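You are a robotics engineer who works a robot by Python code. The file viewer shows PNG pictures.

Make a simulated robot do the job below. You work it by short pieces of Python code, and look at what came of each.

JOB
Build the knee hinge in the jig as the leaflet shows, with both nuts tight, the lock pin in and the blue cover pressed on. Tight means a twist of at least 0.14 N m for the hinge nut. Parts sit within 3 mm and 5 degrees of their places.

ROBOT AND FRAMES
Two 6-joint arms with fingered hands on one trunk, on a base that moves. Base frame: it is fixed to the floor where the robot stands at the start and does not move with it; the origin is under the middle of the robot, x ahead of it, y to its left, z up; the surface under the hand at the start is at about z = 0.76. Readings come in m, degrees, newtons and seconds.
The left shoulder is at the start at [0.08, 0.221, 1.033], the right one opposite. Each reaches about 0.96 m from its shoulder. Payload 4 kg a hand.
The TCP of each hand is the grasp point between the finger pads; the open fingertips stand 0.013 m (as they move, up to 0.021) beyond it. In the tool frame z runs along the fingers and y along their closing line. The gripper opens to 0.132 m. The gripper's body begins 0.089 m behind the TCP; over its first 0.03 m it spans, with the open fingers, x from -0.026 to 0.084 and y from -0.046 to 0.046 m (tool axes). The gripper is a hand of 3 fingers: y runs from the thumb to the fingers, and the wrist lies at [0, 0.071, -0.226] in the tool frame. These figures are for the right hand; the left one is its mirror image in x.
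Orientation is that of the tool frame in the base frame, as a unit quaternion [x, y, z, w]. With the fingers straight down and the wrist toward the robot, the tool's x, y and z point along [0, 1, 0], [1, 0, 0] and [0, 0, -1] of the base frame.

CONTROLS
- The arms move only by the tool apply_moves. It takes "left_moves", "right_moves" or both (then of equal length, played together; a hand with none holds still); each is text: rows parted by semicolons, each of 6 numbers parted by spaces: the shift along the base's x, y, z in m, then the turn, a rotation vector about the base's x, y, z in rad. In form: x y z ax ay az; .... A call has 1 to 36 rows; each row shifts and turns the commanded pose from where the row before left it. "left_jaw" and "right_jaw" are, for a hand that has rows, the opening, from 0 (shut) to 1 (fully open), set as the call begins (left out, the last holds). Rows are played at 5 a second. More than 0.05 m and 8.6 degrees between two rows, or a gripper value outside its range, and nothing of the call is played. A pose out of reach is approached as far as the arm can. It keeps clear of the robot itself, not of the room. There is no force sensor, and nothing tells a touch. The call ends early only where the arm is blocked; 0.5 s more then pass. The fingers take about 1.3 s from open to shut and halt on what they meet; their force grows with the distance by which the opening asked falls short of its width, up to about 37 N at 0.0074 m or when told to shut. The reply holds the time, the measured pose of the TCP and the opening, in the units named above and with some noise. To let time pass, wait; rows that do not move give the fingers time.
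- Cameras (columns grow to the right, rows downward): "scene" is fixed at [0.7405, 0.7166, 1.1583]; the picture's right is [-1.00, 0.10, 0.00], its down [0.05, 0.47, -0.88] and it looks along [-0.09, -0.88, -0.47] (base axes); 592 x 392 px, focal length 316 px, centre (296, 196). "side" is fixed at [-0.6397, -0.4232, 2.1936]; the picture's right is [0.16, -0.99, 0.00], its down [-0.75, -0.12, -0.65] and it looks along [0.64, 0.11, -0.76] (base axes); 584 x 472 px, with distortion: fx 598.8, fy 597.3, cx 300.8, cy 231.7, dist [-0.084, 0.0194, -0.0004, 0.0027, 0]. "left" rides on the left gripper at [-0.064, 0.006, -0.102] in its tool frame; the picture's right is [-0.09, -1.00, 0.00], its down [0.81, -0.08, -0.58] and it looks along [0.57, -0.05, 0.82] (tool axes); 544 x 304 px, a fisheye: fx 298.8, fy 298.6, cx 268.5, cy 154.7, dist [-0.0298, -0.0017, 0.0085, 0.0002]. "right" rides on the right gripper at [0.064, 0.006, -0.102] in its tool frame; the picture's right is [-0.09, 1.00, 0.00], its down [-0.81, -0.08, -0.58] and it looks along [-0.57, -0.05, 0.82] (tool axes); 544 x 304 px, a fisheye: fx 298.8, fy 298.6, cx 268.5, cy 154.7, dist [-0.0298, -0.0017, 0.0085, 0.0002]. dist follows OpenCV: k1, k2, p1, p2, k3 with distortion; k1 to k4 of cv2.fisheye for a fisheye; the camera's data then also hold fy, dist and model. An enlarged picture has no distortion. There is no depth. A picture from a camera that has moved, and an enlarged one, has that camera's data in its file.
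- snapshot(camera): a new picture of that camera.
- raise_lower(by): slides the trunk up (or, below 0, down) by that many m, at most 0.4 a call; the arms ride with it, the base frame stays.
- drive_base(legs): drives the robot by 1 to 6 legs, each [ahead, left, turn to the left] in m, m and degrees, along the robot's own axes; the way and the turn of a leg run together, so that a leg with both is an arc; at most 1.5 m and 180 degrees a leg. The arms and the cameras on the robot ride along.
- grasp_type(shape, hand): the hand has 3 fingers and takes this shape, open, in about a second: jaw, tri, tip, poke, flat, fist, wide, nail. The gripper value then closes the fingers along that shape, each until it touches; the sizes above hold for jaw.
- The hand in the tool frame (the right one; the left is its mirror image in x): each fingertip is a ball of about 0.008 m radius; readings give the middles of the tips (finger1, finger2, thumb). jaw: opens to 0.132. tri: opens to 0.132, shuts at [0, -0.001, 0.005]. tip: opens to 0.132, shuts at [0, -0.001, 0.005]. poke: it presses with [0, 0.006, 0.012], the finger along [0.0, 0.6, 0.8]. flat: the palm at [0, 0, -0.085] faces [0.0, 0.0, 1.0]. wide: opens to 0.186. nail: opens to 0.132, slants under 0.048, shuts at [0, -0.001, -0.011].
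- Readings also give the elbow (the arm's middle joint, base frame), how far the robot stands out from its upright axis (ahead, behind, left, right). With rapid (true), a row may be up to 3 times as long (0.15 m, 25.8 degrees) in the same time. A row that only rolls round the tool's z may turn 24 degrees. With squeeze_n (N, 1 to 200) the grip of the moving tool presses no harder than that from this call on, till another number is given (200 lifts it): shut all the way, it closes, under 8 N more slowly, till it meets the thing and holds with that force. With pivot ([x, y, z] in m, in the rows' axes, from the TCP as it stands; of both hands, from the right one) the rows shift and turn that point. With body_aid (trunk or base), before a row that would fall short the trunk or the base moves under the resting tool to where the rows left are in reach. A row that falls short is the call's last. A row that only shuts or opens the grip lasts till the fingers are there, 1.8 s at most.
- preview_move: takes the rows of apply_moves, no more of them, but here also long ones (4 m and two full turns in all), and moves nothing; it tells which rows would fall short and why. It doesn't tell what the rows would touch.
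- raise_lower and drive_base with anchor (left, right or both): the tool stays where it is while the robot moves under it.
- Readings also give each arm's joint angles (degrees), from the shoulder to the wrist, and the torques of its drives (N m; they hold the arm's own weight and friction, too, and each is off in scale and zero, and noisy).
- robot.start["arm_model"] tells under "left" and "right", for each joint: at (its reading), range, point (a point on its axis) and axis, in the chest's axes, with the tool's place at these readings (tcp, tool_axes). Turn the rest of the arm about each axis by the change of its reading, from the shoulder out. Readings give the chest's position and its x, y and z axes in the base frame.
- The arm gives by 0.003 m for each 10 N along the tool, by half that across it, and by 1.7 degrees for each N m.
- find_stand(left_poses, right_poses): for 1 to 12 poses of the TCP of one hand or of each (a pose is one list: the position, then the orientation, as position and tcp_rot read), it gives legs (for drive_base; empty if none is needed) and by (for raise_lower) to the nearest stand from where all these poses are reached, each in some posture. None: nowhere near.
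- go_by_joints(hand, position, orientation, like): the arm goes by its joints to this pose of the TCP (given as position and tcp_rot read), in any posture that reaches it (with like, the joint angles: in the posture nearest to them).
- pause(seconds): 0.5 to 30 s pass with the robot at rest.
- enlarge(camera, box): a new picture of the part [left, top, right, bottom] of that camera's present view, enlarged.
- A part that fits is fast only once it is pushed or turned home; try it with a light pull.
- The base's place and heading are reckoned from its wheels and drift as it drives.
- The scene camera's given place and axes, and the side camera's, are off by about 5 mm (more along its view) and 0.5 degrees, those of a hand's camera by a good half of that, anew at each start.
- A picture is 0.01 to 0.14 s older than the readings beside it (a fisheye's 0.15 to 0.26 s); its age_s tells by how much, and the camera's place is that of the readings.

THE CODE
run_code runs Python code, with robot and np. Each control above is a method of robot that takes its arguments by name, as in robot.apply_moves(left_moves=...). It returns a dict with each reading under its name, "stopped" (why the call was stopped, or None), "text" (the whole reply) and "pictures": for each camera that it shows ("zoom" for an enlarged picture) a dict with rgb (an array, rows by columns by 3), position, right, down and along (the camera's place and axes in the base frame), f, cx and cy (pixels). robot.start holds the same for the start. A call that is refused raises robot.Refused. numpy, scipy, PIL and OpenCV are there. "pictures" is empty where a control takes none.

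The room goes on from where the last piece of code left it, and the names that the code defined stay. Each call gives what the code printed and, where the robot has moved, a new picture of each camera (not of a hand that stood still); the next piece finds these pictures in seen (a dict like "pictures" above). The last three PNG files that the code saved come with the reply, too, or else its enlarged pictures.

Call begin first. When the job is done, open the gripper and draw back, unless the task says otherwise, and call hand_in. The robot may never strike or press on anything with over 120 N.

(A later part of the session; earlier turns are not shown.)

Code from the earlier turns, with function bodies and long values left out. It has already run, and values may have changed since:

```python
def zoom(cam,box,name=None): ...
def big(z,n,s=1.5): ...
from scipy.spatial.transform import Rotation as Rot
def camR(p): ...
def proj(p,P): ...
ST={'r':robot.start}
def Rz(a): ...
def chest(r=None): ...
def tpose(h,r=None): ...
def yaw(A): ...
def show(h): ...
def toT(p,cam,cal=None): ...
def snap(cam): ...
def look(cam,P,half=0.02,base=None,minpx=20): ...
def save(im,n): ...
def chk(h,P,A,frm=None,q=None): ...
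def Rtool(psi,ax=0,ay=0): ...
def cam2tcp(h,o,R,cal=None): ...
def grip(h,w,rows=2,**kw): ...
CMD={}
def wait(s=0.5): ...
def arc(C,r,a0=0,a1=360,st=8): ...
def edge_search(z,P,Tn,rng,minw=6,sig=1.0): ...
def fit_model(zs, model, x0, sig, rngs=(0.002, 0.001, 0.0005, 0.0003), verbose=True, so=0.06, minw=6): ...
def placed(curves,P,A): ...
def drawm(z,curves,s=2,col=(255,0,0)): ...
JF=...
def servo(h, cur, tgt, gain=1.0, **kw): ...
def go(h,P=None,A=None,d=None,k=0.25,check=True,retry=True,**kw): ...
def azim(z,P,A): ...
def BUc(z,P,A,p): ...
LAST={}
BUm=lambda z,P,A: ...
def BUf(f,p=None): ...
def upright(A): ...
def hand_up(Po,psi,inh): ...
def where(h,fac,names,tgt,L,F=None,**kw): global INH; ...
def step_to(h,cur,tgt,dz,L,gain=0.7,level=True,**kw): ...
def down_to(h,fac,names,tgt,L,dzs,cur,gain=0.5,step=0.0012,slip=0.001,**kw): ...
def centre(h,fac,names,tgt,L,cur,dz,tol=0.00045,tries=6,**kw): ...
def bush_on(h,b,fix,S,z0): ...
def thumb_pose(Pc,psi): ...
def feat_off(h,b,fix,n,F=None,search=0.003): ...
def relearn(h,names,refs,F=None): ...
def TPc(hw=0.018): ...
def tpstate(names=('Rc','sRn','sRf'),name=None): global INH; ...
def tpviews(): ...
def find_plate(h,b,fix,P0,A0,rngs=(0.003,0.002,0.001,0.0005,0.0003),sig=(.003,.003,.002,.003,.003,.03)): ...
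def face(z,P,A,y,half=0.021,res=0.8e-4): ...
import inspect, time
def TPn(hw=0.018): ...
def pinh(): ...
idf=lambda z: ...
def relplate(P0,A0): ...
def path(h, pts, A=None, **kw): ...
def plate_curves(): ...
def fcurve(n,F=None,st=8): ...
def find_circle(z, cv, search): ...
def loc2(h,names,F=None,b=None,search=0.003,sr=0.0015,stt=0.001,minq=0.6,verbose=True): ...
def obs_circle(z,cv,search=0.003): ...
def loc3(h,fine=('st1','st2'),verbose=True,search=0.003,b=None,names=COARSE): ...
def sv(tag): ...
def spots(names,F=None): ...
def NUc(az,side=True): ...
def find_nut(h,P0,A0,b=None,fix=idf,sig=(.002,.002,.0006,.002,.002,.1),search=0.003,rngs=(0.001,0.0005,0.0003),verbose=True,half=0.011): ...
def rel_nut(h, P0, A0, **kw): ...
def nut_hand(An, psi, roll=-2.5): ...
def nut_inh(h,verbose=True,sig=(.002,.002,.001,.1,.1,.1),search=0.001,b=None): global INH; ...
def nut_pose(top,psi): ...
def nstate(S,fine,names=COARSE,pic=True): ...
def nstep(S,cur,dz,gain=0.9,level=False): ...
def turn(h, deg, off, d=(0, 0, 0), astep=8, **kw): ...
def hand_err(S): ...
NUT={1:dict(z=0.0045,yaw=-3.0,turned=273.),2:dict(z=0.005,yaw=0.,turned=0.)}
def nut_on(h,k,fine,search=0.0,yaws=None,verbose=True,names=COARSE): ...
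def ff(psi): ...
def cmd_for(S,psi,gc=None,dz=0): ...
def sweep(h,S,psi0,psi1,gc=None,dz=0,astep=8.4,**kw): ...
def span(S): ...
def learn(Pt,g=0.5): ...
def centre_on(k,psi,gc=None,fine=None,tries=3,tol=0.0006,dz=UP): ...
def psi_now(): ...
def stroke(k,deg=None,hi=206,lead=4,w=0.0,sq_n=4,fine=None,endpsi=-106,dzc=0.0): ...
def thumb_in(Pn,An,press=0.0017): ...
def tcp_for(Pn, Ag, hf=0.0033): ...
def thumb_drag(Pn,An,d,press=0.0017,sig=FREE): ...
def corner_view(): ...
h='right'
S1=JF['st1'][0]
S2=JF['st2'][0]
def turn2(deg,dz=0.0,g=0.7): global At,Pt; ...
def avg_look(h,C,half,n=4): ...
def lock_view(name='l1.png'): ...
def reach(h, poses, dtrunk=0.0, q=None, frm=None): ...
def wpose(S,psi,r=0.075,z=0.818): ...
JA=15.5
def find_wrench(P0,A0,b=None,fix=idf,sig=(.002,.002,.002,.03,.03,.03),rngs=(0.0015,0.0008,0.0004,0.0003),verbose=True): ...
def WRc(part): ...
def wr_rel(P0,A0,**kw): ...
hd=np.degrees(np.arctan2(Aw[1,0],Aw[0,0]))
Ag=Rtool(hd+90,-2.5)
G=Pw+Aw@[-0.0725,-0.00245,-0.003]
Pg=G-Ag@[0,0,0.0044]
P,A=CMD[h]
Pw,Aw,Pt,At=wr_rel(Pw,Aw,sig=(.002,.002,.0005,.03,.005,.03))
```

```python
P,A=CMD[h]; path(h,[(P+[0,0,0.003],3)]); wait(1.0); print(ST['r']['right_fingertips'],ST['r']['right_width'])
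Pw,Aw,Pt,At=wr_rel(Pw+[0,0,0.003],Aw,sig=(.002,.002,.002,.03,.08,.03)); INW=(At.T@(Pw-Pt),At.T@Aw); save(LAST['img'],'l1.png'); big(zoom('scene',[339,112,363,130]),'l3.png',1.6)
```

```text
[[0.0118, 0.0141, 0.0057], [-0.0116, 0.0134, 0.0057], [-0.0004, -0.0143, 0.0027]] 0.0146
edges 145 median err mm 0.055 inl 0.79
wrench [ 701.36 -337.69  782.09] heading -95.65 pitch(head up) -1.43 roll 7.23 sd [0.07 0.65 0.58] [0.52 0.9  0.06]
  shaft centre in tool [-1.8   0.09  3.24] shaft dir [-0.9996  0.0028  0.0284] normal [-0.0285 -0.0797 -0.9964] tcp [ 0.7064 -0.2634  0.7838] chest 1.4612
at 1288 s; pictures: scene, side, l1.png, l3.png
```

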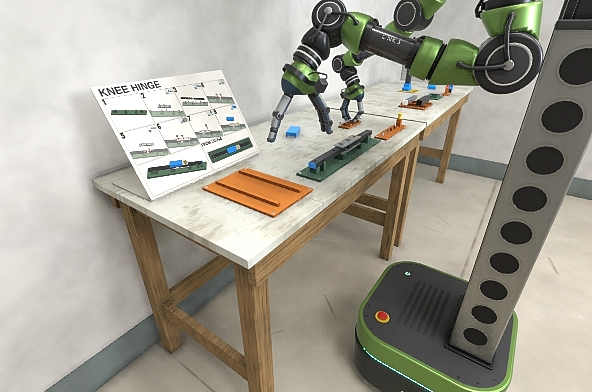

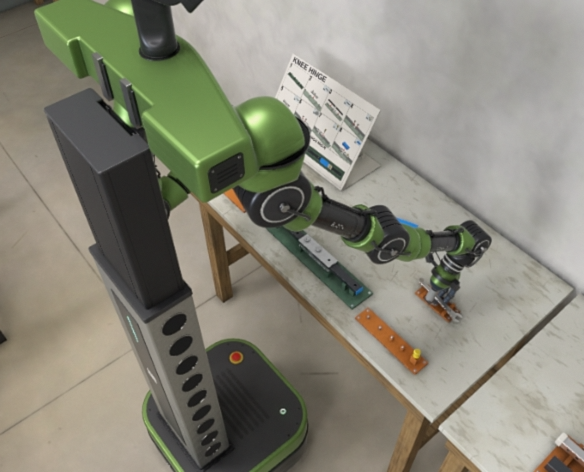

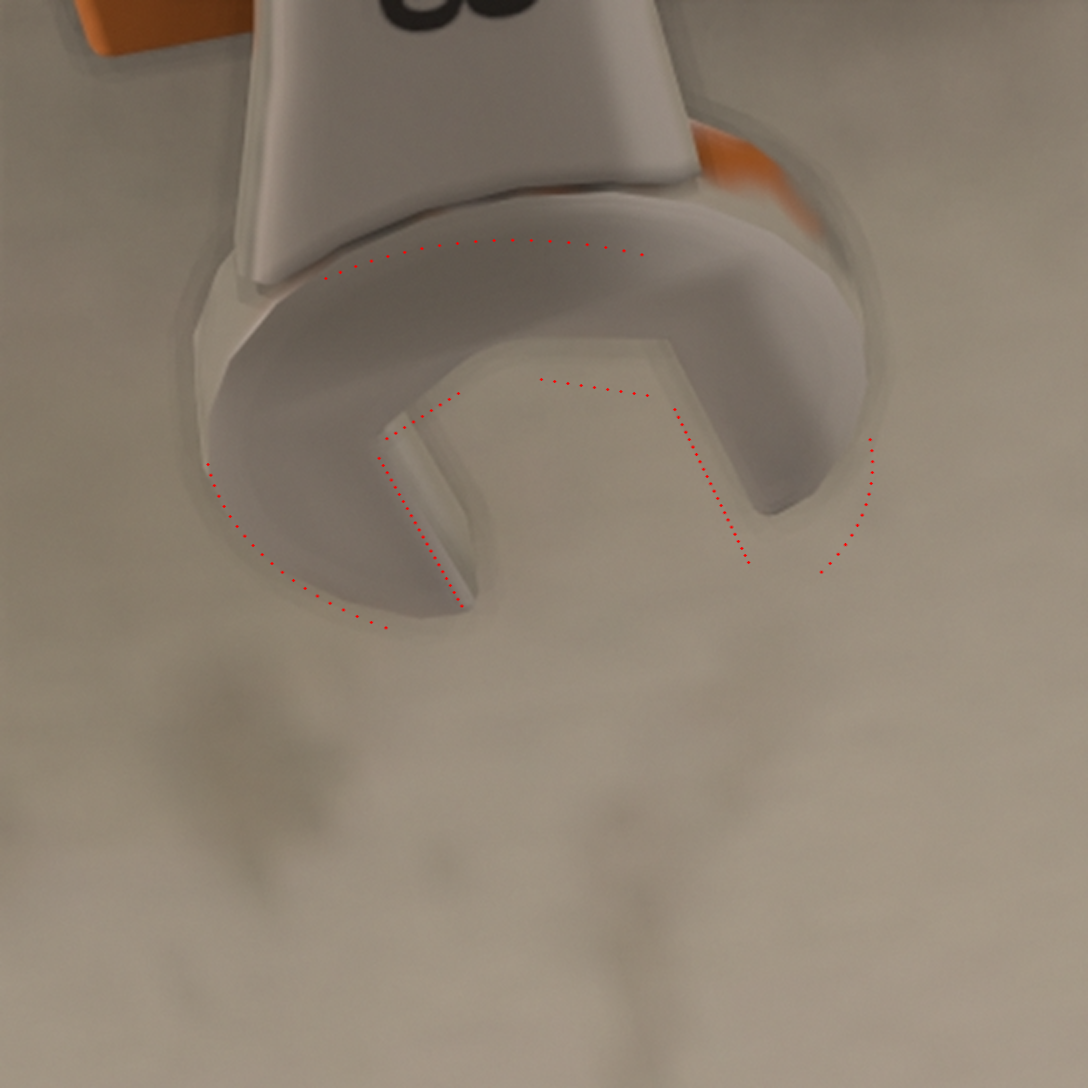

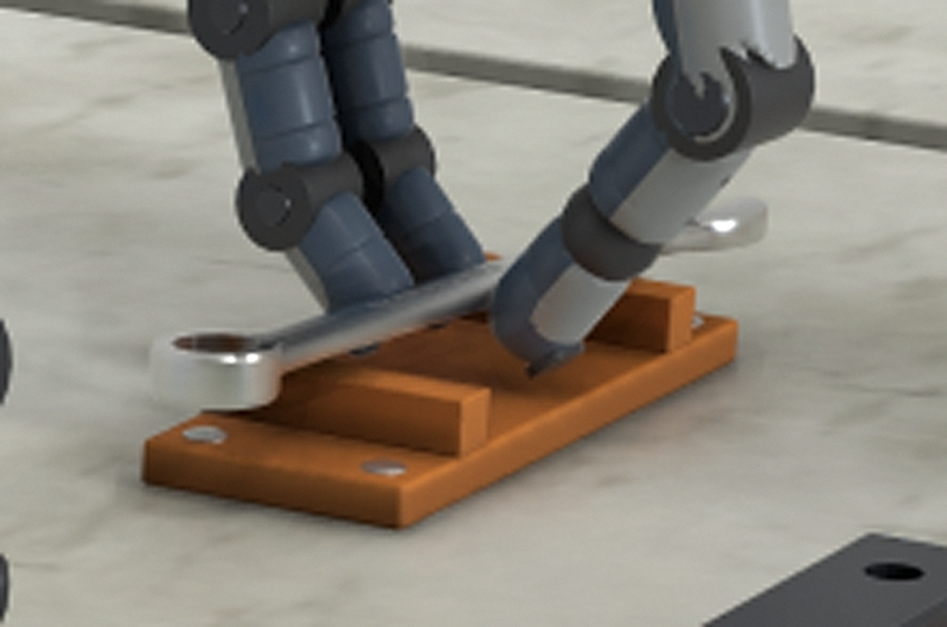

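```python
def qual(z,cvs,rng=0.0003,minw=4,thr=0.12):
    P,T=[np.vstack(a) for a in zip(*cvs)]; m=edge_search(z,P,T,rng,minw)
    if m is None or not len(m[0]): return 0.0
    i,q,n,sc=m; e=np.abs(((proj(z,P[i])-q)*n).sum(1)*sc*1e3); return float((e<thr).sum()/len(P))
def wr_inh(starts=((0,0),),b=None,verbose=True,upd_=True,sig=(.002,.002,.002,.08,.03,.03)):
    # wrench pose in the hand; starts: (pitch about the grip, roll) in degrees
    global INW
    b=b or snap(h); Pt,At=cam2tcp(h,b['position'],camR(b)); P0=Pt+At@INW[0]; A0=At@INW[1]; g=np.array([-0.0725,-0.00245,-0.003])
    zh=look(h,P0,0.019,b); zs=look(h,P0+A0@[-0.068,-0.0025,0],0.028,b); zh['part']='head'; zs['part']='shaft'; best=None
    def pose(x,Ps,As):
        A=As@Rot.from_rotvec(x[3:6]).as_matrix(); return Ps+As@g+As@x[:3]-A@g,A
    for pi_,ro in starts:
        Ps,As=pose(np.r_[0,0,0,np.radians(ro),-np.radians(pi_),0],P0,A0)
        try: x,sd=fit_model([zh,zs],lambda x,z:placed(WRc(z['part']),*pose(x,Ps,As)),np.zeros(6),sig,(0.001,0.0006,0.0003),verbose=False,minw=4)
        except Exception as e: continue
        P,A=pose(x,Ps,As); ql=qual(zh,placed(WRc('head'),P,A))
        if best is None or ql>best[0]: best=(ql,P,A,sd)
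    ql,P,A,sd=best; LAST['img']=drawm(zh,placed(WRc('head'),P,A)); LAST['img2']=drawm(zs,placed(WRc('shaft'),P,A)); LAST['b']=b
    inw=(At.T@(P-Pt),At.T@A)
    if upd_ and ql>0.45: INW=inw
    if verbose: print('wrench q %.2f head in tool'%ql,(inw[0]*1e3).round(2),'grip',(At.T@(P+A@g-Pt)*1e3).round(2),'yaw in tool %.2f'%np.degrees(np.arctan2(inw[1][1,0],-inw[1][0,0])),'| world pitch(head up) %.2f roll %.2f'%(np.degrees(A[2,0]),np.degrees(A[2,1])),'w',ST['r'][h+'_width'])
    return P,A,Pt,At,ql
INW=(At.T@(Pw-Pt),At.T@upright(Aw))
t0=time.time() if 'time' in globals() else None
Pw,Aw,Pt,At,ql=wr_inh([(p,r) for p in (0,-1,-2,-3) for r in (0,-5)]); save(LAST['img'],'l1.png')
```

```text
wrench q 0.81 head in tool [-73.33   2.72   3.52] grip [-0.78 -0.12  4.35] yaw in tool 0.10 | world pitch(head up) -1.32 roll -2.74 w 0.0146
at 1288 s; pictures: l1.png
```

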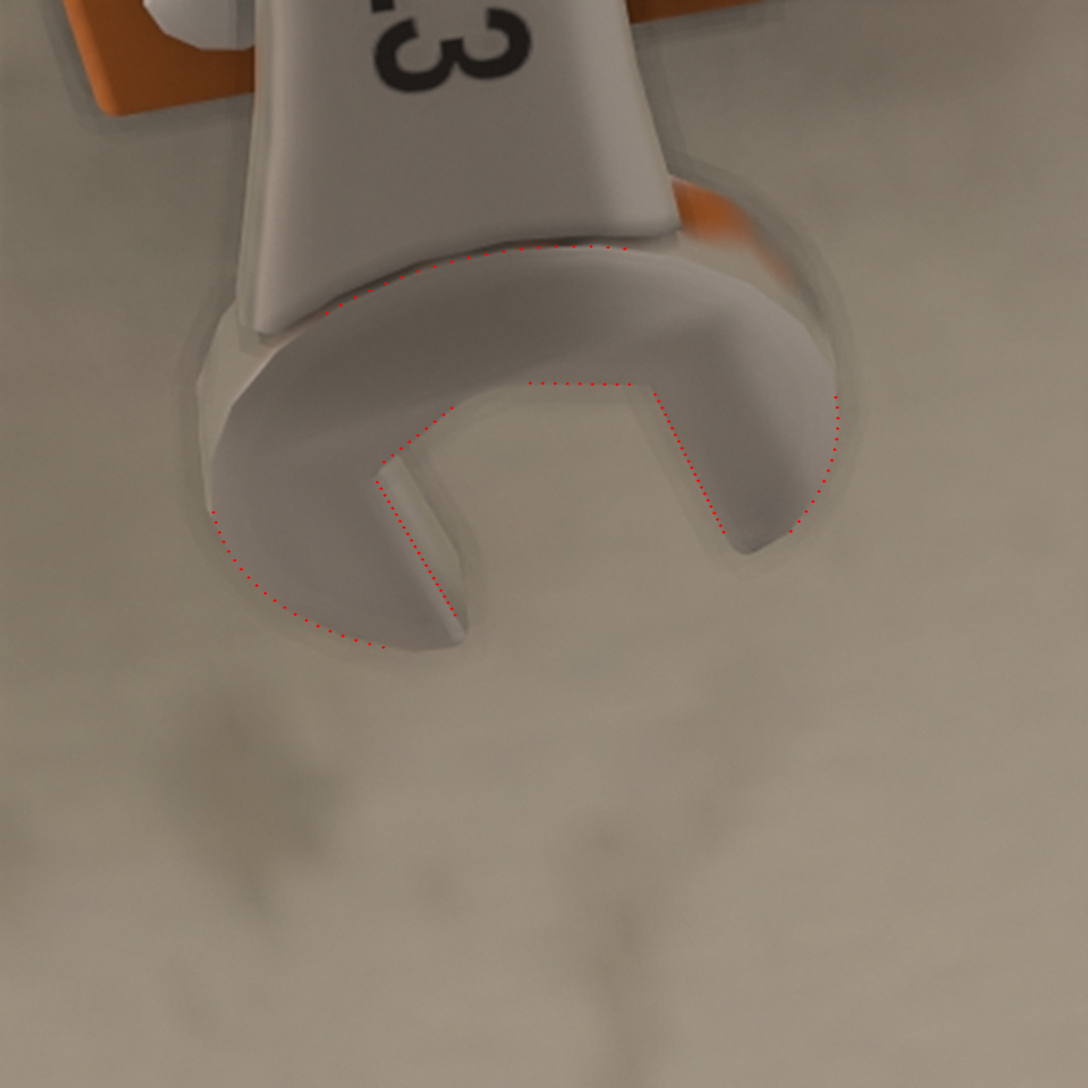

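```python
P,A=CMD[h]; path(h,[(P+[0,0,0.007],4)]); wait(1.0)
wr_inh([(0,0),(-1,0),(-2,0),(-3,-3)]); wait(4.0); wr_inh([(0,0),(-1,0),(-2,-2)]); print(ST['r']['right_fingertips']); save(LAST['img'],'l1.png'); big(zoom('scene',[339,112,363,130]),'l3.png',1.6)
```

```text
wrench q 0.92 head in tool [-73.43   2.71   3.68] grip [-0.89 -0.12  4.32] yaw in tool 0.09 | world pitch(head up) -1.49 roll -2.66 w 0.0146
wrench q 0.29 head in tool [-76.4    2.25   5.17] grip [-3.84 -0.08  4.51] yaw in tool -0.11 | world pitch(head up) -2.70 roll 2.29 w 0.0153
[[0.0118, 0.0141, 0.0057], [-0.0115, 0.014, 0.0036], [-0.0004, -0.0143, 0.0027]]
at 1295 s; pictures: scene, right, side, l1.png, l3.png
```

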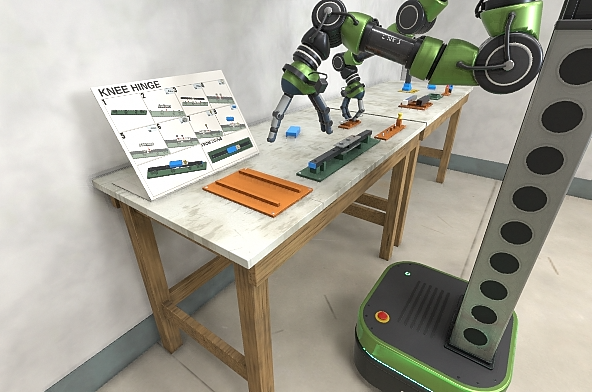

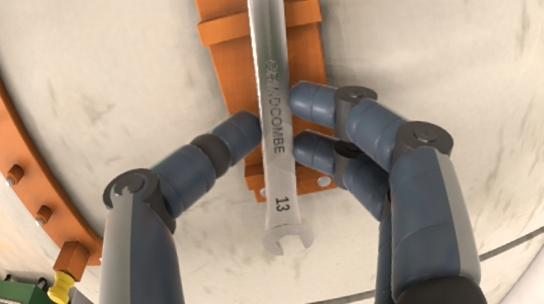

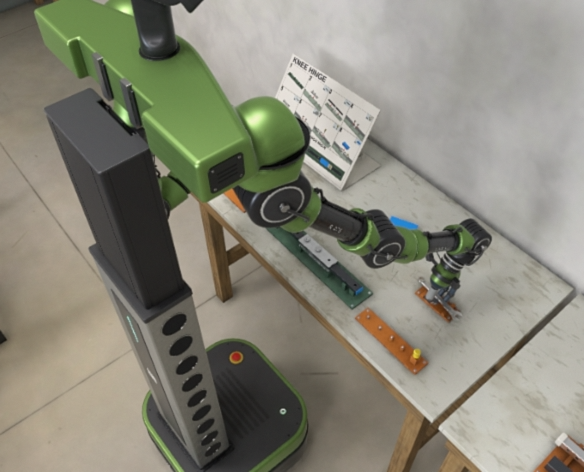

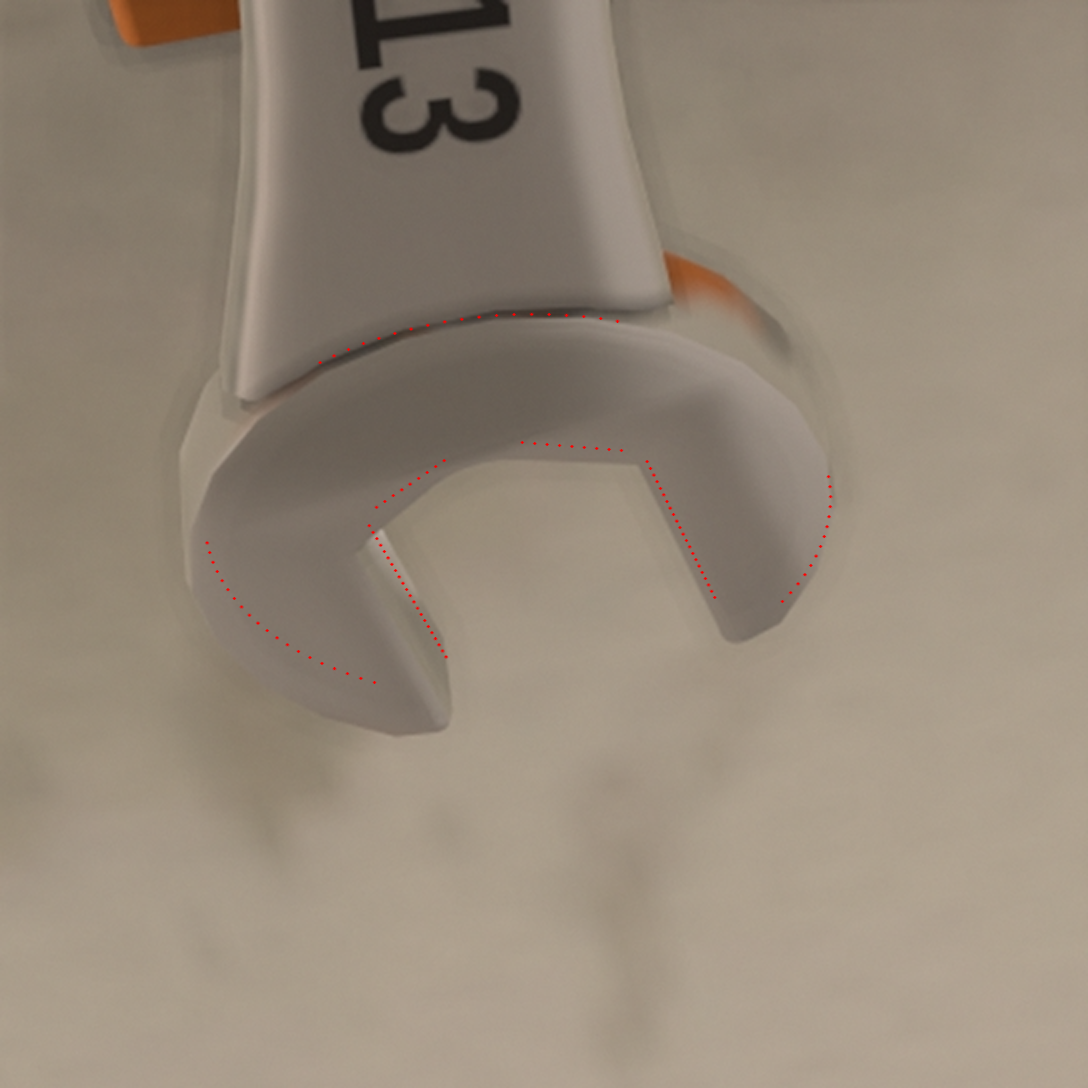

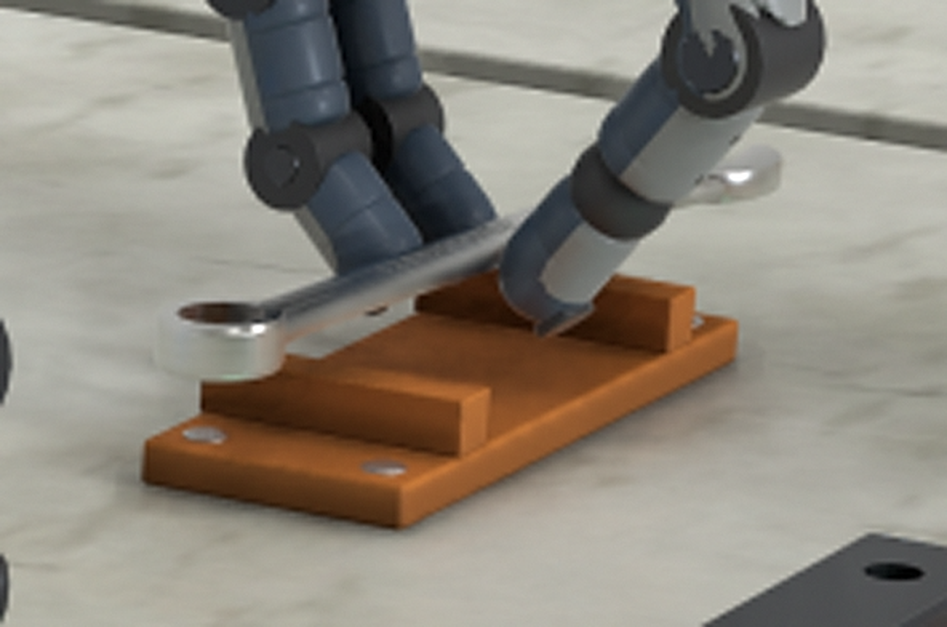

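```python
wr_inh([(p,0) for p in (2,3,4,5)])
for i in range(3):
    wait(3.0); wr_inh([(p,0) for p in (0,-1.3,1.3,-2.6,2.6)]); print(ST['r']['right_fingertips'])
save(LAST['img'],'l1.png')
```

```text
wrench q 0.90 head in tool [-73.63   1.97   1.6 ] grip [-1.12 -0.21  4.51] yaw in tool -0.38 | world pitch(head up) 0.24 roll -1.47 w 0.0153
wrench q 0.90 head in tool [-73.34   2.89   4.16] grip [-0.8  -0.11  4.3 ] yaw in tool 0.22 | world pitch(head up) -1.88 roll -2.74 w 0.0146
[[0.0118, 0.0141, 0.0057], [-0.012, 0.0142, 0.0054], [-0.0004, -0.0143, 0.0027]]
wrench q 0.92 head in tool [-73.42   2.87   4.27] grip [-0.88 -0.1   4.39] yaw in tool 0.19 | world pitch(head up) -1.89 roll -2.76 w 0.0146
[[0.0118, 0.0141, 0.0057], [-0.012, 0.0142, 0.0054], [-0.0004, -0.0143, 0.0027]]
wrench q 0.87 head in tool [-73.38   1.19   4.23] grip [-0.79 -0.31  4.25] yaw in tool -0.97 | world pitch(head up) -2.02 roll -2.79 w 0.0142
[[0.0118, 0.0141, 0.0057], [-0.0118, 0.0131, 0.0052], [-0.0004, -0.0143, 0.0027]]
at 1304 s; pictures: scene, side, l1.png
```

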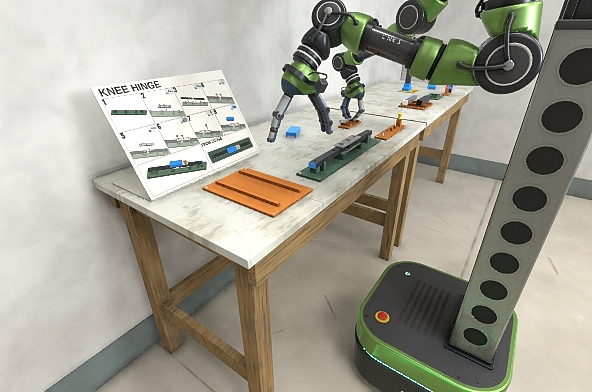

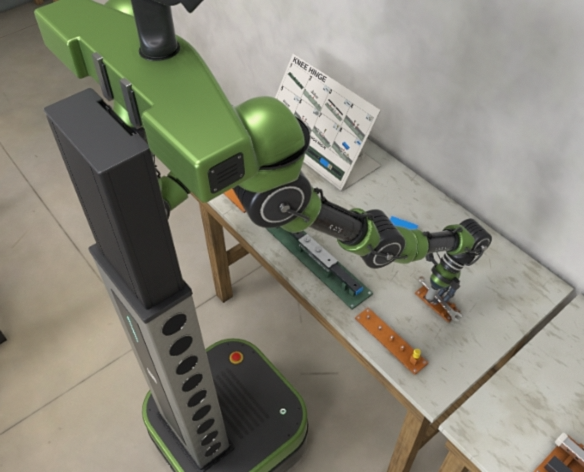

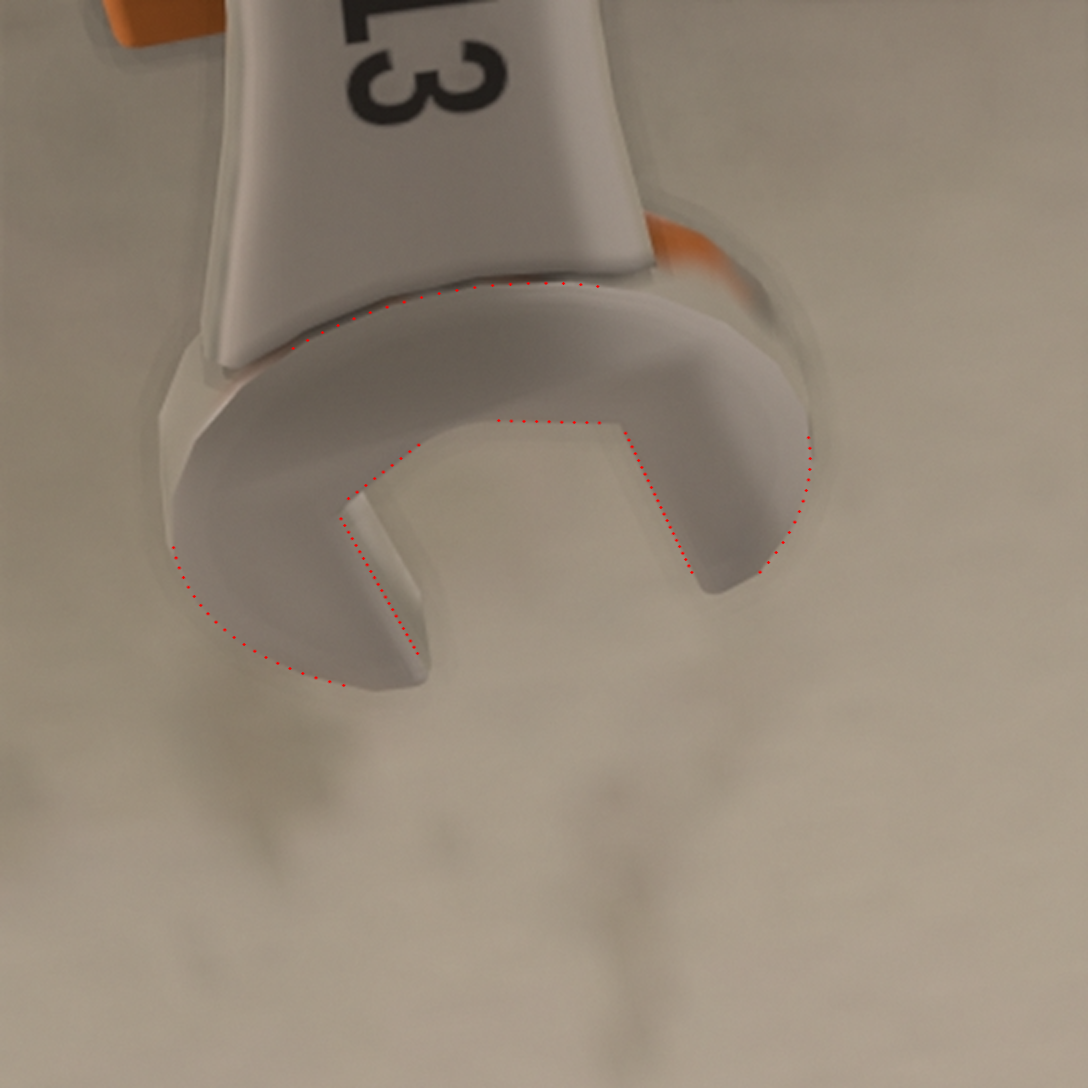

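```python
P,A=CMD[h]; path(h,[(P+[0,0,0.018],4)]); 
print(chk(h,CMD[h][0],Rtool(-45,-2.5)))
turn(h,-84,(0,0,0),astep=5); wait(); wr_inh([(p,0) for p in (0,-1.3,1.3,2.6)])
P,A=CMD[h]; path(h,[(P+[-0.01,0,0.028],4)])
P,A=CMD[h]; T=np.array([0.645,0.08,0.84]); print(chk(h,T,A)); path(h,[(T,18)]); wait(); show(h); print(chest()[0][2])
wr_inh([(p,0) for p in (0,-1.3,1.3,2.6)]); save(LAST['img'],'l1.png'); big(zoom('scene',[312,122,372,162]),'l2.png',1.5)
```

```text
(np.float64(4.3), array([  17.7,   31.6,    0. ,   43.9,   17.5, -108.8,   28.5]), np.float64(1.162))
wrench q 0.57 head in tool [-75.04   1.05   6.21] grip [-2.47 -0.57  7.57] yaw in tool -0.92 | world pitch(head up) -0.81 roll -3.64 w 0.0142
(np.float64(16.1), array([-20.4,  11.4,   0. ,  79.5,  35.2, -78.5, 107.7]), np.float64(1.098))
right P [0.6463 0.0787 0.842 ] psi 270.15 z-axis [-0.004  -0.0463 -0.9989] w 0.0142 q [-20.0, 11.0, 0.0, 80.4, 35.6, -78.9, 107.3] t 1316.0
1.4609
wrench q 0.70 head in tool [-73.84   0.79   5.98] grip [-1.25 -0.4   5.49] yaw in tool -1.20 | world pitch(head up) -2.40 roll -2.52 w 0.0142
at 1316 s; pictures: scene, right, side, l1.png, l2.png
```

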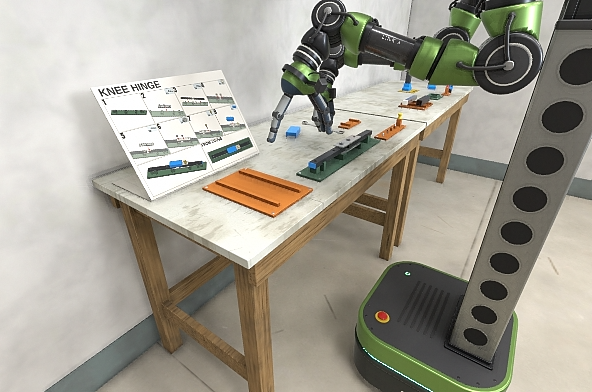

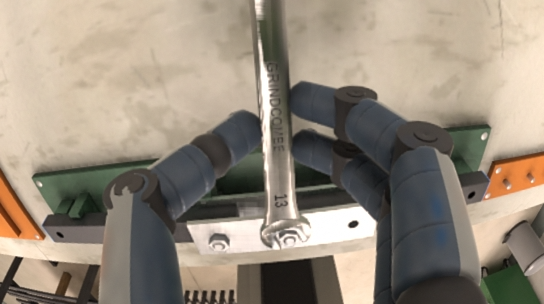

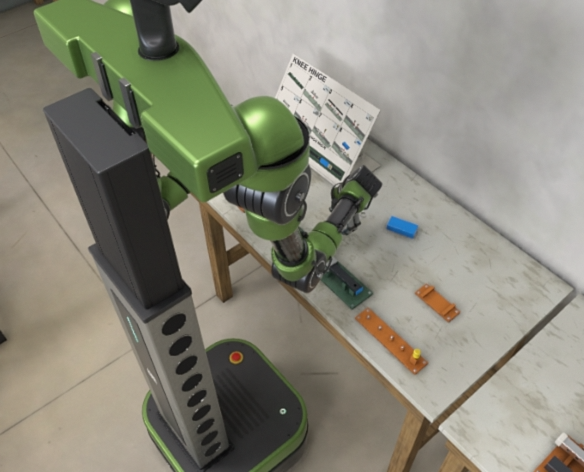

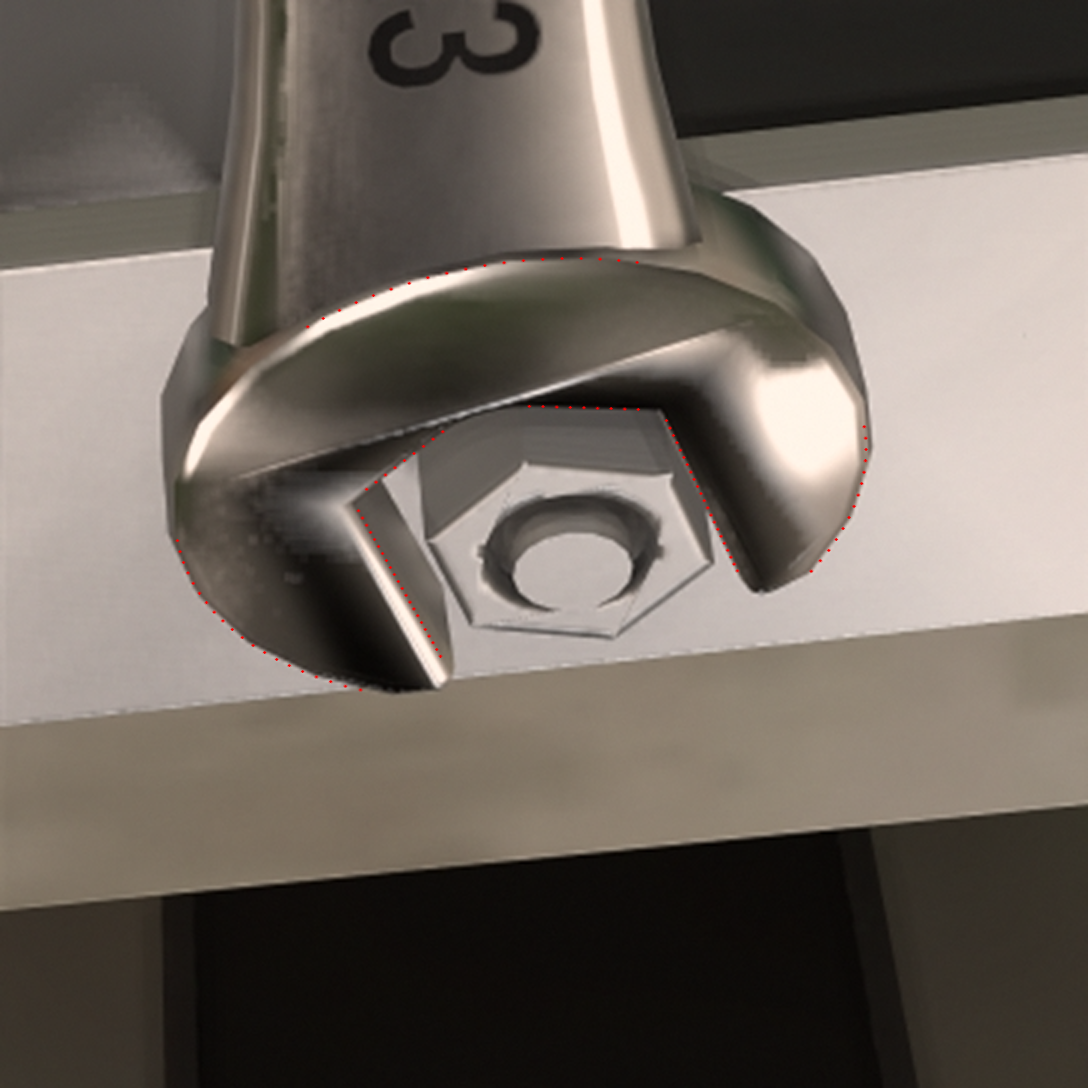

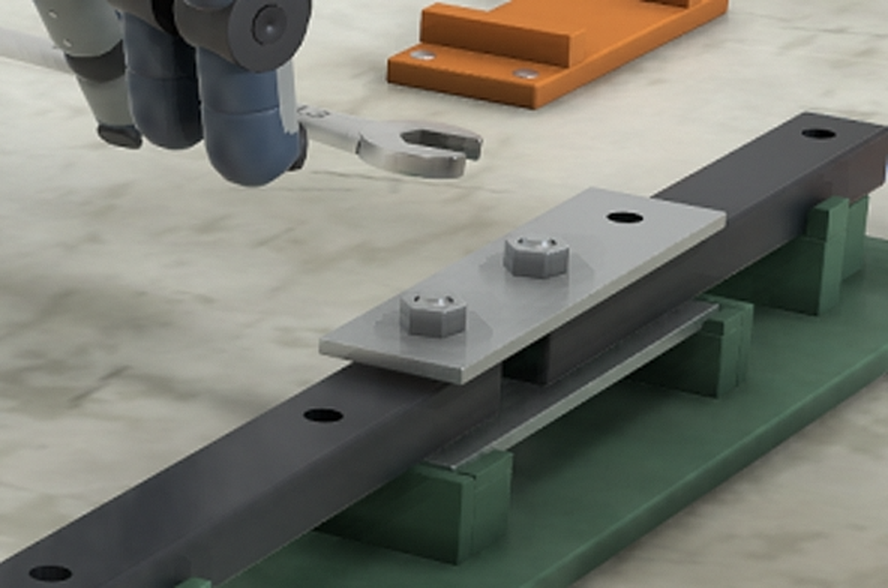

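```python
PT=0.8092; WH=0.006
def wstate(k,starts=((0,0),(-1.3,0),(1.3,0),(2.6,0),(-2.6,0)),pic=True,fine=('st1','st2'),nut=False):
    b,fix=loc3(h,fine=fine); P,A,Pt,At,ql=wr_inh(starts,b=b); zb=fix(b); Pt,At=cam2tcp(h,zb['position'],camR(zb)); P,A=Pt+At@INW[0],At@INW[1]
    S=JF['st%d'%k][0]; jh=np.degrees(np.arctan2(A[1,0],A[0,0]))+JA; e=Rz(jh).T@(S-P)
    print('  nut from jaw seat: ahead %.2f left %.2f | head bottom over plate %.2f | jaw heading %.2f (mod 60: %.2f) nut yaw %.2f | pitch %.2f roll %.2f'%(e[0]*1e3,e[1]*1e3,(P[2]-WH-PT)*1e3,jh%360,(jh+30)%60-30,NUT[k]['yaw'],np.degrees(A[2,0]),np.degrees(A[2,1])),'hand psi %.2f'%yaw(At))
    if pic:
        z=fix(look(h,(P+S)/2,0.022,b)); Nn=S+[0,0,NUT[k]['z']]; An_=Rz(NUT[k]['yaw'])
        save(drawm(z,placed(WRc('head'),P,A)+placed(NUc(azim(z,Nn,An_)),Nn,An_)),'l1.png'); big(zoom('scene',[324,128,360,154]),'l2.png',1.6)
    LAST['hand']=(Pt,At)
    return P,A
def wtarget(k,ahead,gap,jh,left=0.0,pitch=0.0):
    S=JF['st%d'%k][0]; P=S-Rz(jh)@[ahead,left,0]; P[2]=PT+WH+gap
    return P,Rz(jh-JA)@Rot.from_euler('y',-pitch,degrees=True).as_matrix()
cur=wstate(2,pic=False)
servo(h,cur,wtarget(2,0.017,0.006,194.7),n=5); wait()
cur=wstate(2)
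```

```text
loc ['lock', 'sLf', 'Lc', 'Rc', 'sRf', 'st1', 'st2'] {'st1': 0.89, 'st2': 0.89} rot [ 0.   -0.02  0.05] t [ 1.54  1.2  -0.19] res [0.27 0.29 0.1  0.36 0.11 0.07 0.06]
wrench q 0.71 head in tool [-73.86   0.75   6.05] grip [-1.26 -0.34  5.39] yaw in tool -1.28 | world pitch(head up) -2.54 roll -2.51 w 0.0142
  nut from jaw seat: ahead 27.45 left -4.55 | head bottom over plate 19.81 | jaw heading 194.49 (mod 60: 14.49) nut yaw 14.74 | pitch -2.56 roll -2.51 hand psi 270.15
loc ['lock', 'sLf', 'Lc', 'Rc', 'sRf', 'st1', 'st2'] {'st1': 0.93, 'st2': 0.84} rot [-0.04 -0.06  0.08] t [1.78 1.65 0.11] res [0.28 0.3  0.13 0.34 0.1  0.05 0.06]
wrench q 0.70 head in tool [-75.12   0.67   7.06] grip [-2.53 -0.21  7.26] yaw in tool -1.44 | world pitch(head up) 0.65 roll -0.04 w 0.0142
  nut from jaw seat: ahead 15.51 left 0.90 | head bottom over plate 5.29 | jaw heading 194.29 (mod 60: 14.29) nut yaw 14.74 | pitch 0.59 roll 0.00 hand psi 270.29
at 1318 s; pictures: scene, right, side, l1.png, l2.png
```

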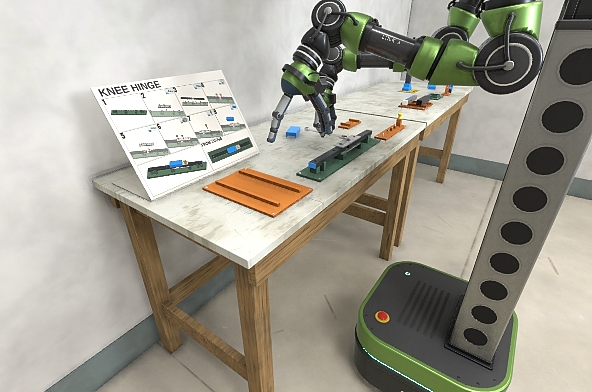

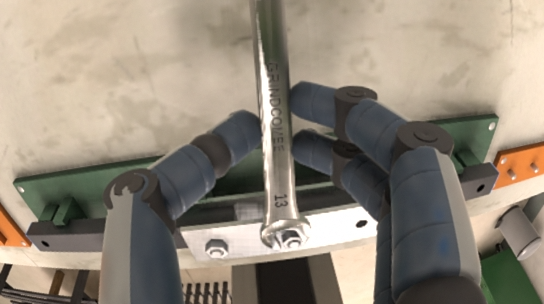

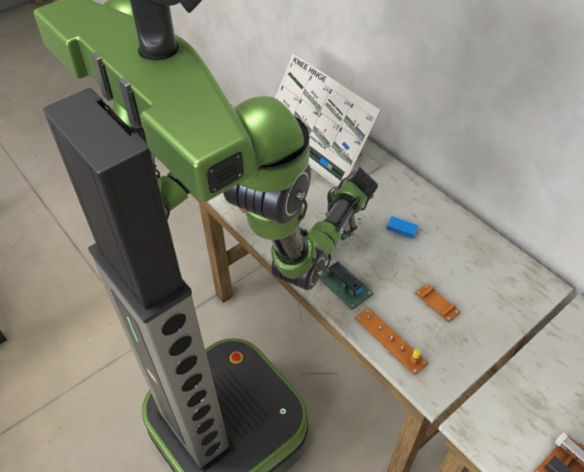

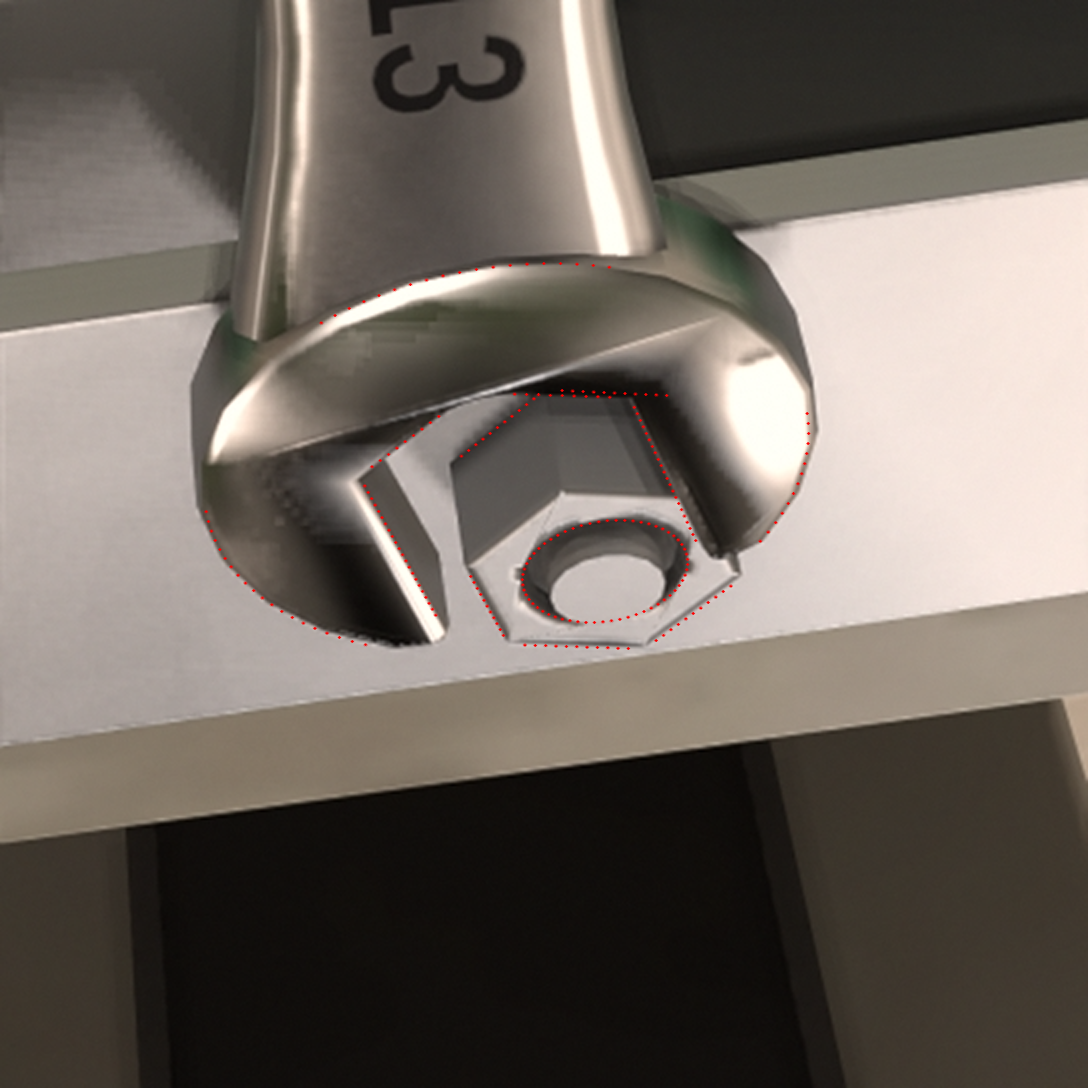

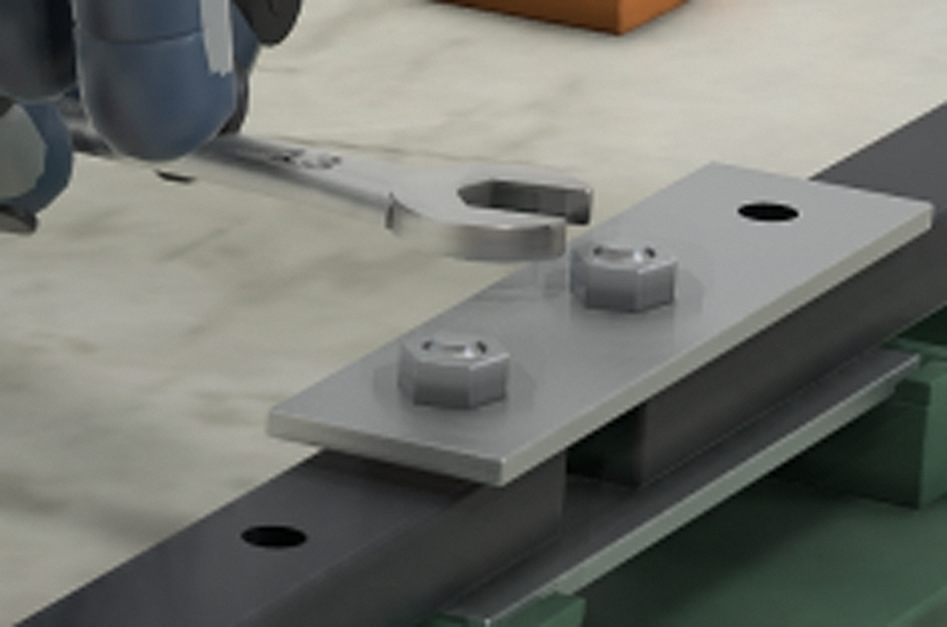

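```python
GW=np.array([-0.0725,-0.00245,-0.003]); GT=np.array([-0.00085,0,0.00435])
def repin():
    global INW
    g=INW[0]+INW[1]@GW; d=GT-g; d[1]=0; INW=(INW[0]+d,INW[1])
_wr_inh=wr_inh
def wr_inh(starts=((0,0),),b=None,**kw):
    repin(); return _wr_inh(starts,b=b,sig=(.00004,.001,.00004,.08,.03,.03),**kw)
def scene_cal(box):
    z=toT(zoom('scene',box),'scene'); z0=toT(zoom('scene',[324,128,360,154]),'scene')
    cv=[arc(JF['lock'][0],0.00435,st=6)]+sum([placed(NUc(azim(z0,JF['st%d'%k][0],Rz(NUT[k]['yaw'])))[1:],JF['st%d'%k][0]+[0,0,NUT[k]['z']],Rz(NUT[k]['yaw'])) for k in (1,2)],[])
    return z,z0,cv
z,z0,cv=scene_cal([324,128,360,154]); print(proj(z0,[JF['lock'][0],S1,S2])*1.6, z0['rgb'].shape, z0['position'])
cur=wstate(2,starts=[(p,0) for p in (-1,0,1,2,3)])
```

```text
[[756.6012 271.4592]
 [456.8953 402.3206]
 [619.8939 305.5478]] (392, 592, 3) [0.0887 1.0266 1.1583]
loc ['lock', 'sLf', 'Lc', 'Rc', 'sRf', 'st1', 'st2'] {'st1': 0.91, 'st2': 0.84} rot [-0.04 -0.06  0.08] t [1.78 1.65 0.11] res [0.28 0.31 0.13 0.34 0.1  0.05 0.06]
wrench q 0.86 head in tool [-73.43   0.67   5.75] grip [-0.84 -0.3   4.35] yaw in tool -1.37 | world pitch(head up) -0.61 roll 0.23 w 0.0142
  nut from jaw seat: ahead 17.25 left 0.53 | head bottom over plate 6.52 | jaw heading 194.48 (mod 60: 14.48) nut yaw 14.74 | pitch -0.67 roll 0.27 hand psi 270.29
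at 1318 s; pictures: l1.png, l2.png
```

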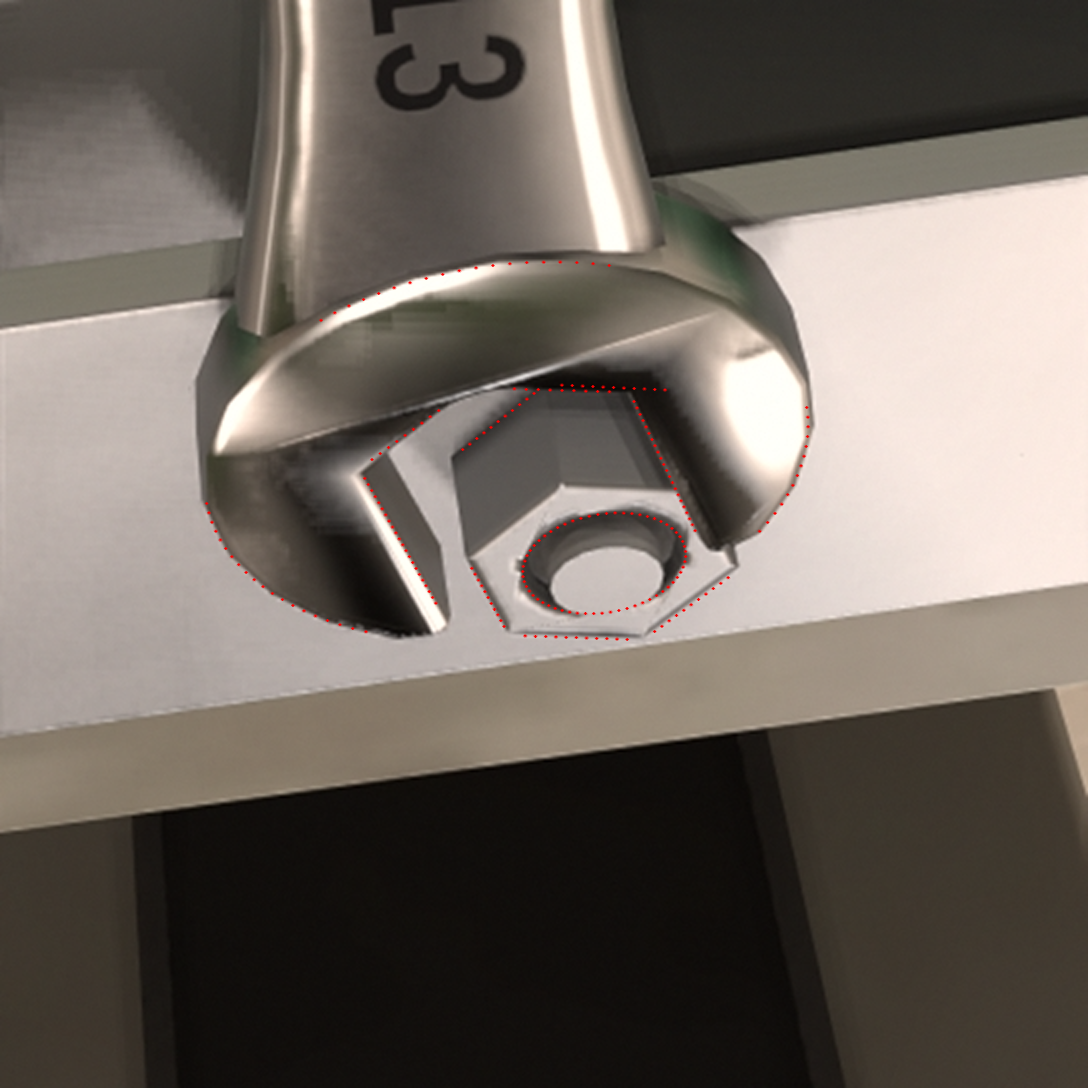

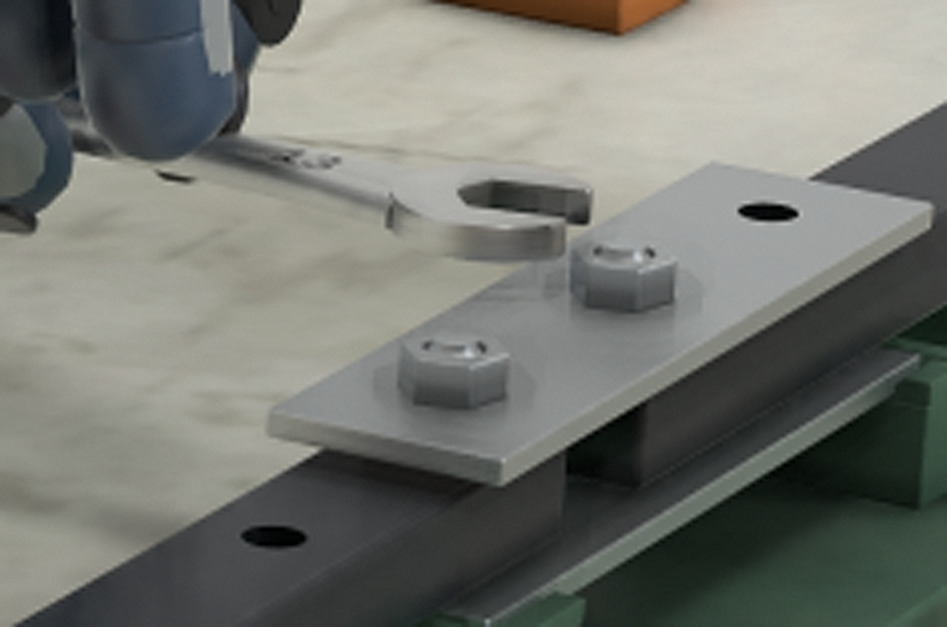

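```python
zw=toT(zoom('scene',[296,120,380,176]),'scene'); big(zw,'l1.png',2)
print({n:(proj(zw,JF[n][0])[0]*2).round() for n in ('lock','st1','st2','Lb','Lc','Rc','sLn','sLf','sRn','sRf')})
```

```text
{'lock': array([812., 270.]), 'st1': array([638., 346.]), 'st2': array([733., 289.]), 'Lb': array([538., 461.]), 'Lc': array([289., 614.]), 'Rc': array([988., 189.]), 'sLn': array([351., 858.]), 'sLf': array([ 75., 780.]), 'sRn': array([1134.,  310.]), 'sRf': array([905., 267.])}
at 1318 s; pictures: l1.png
```

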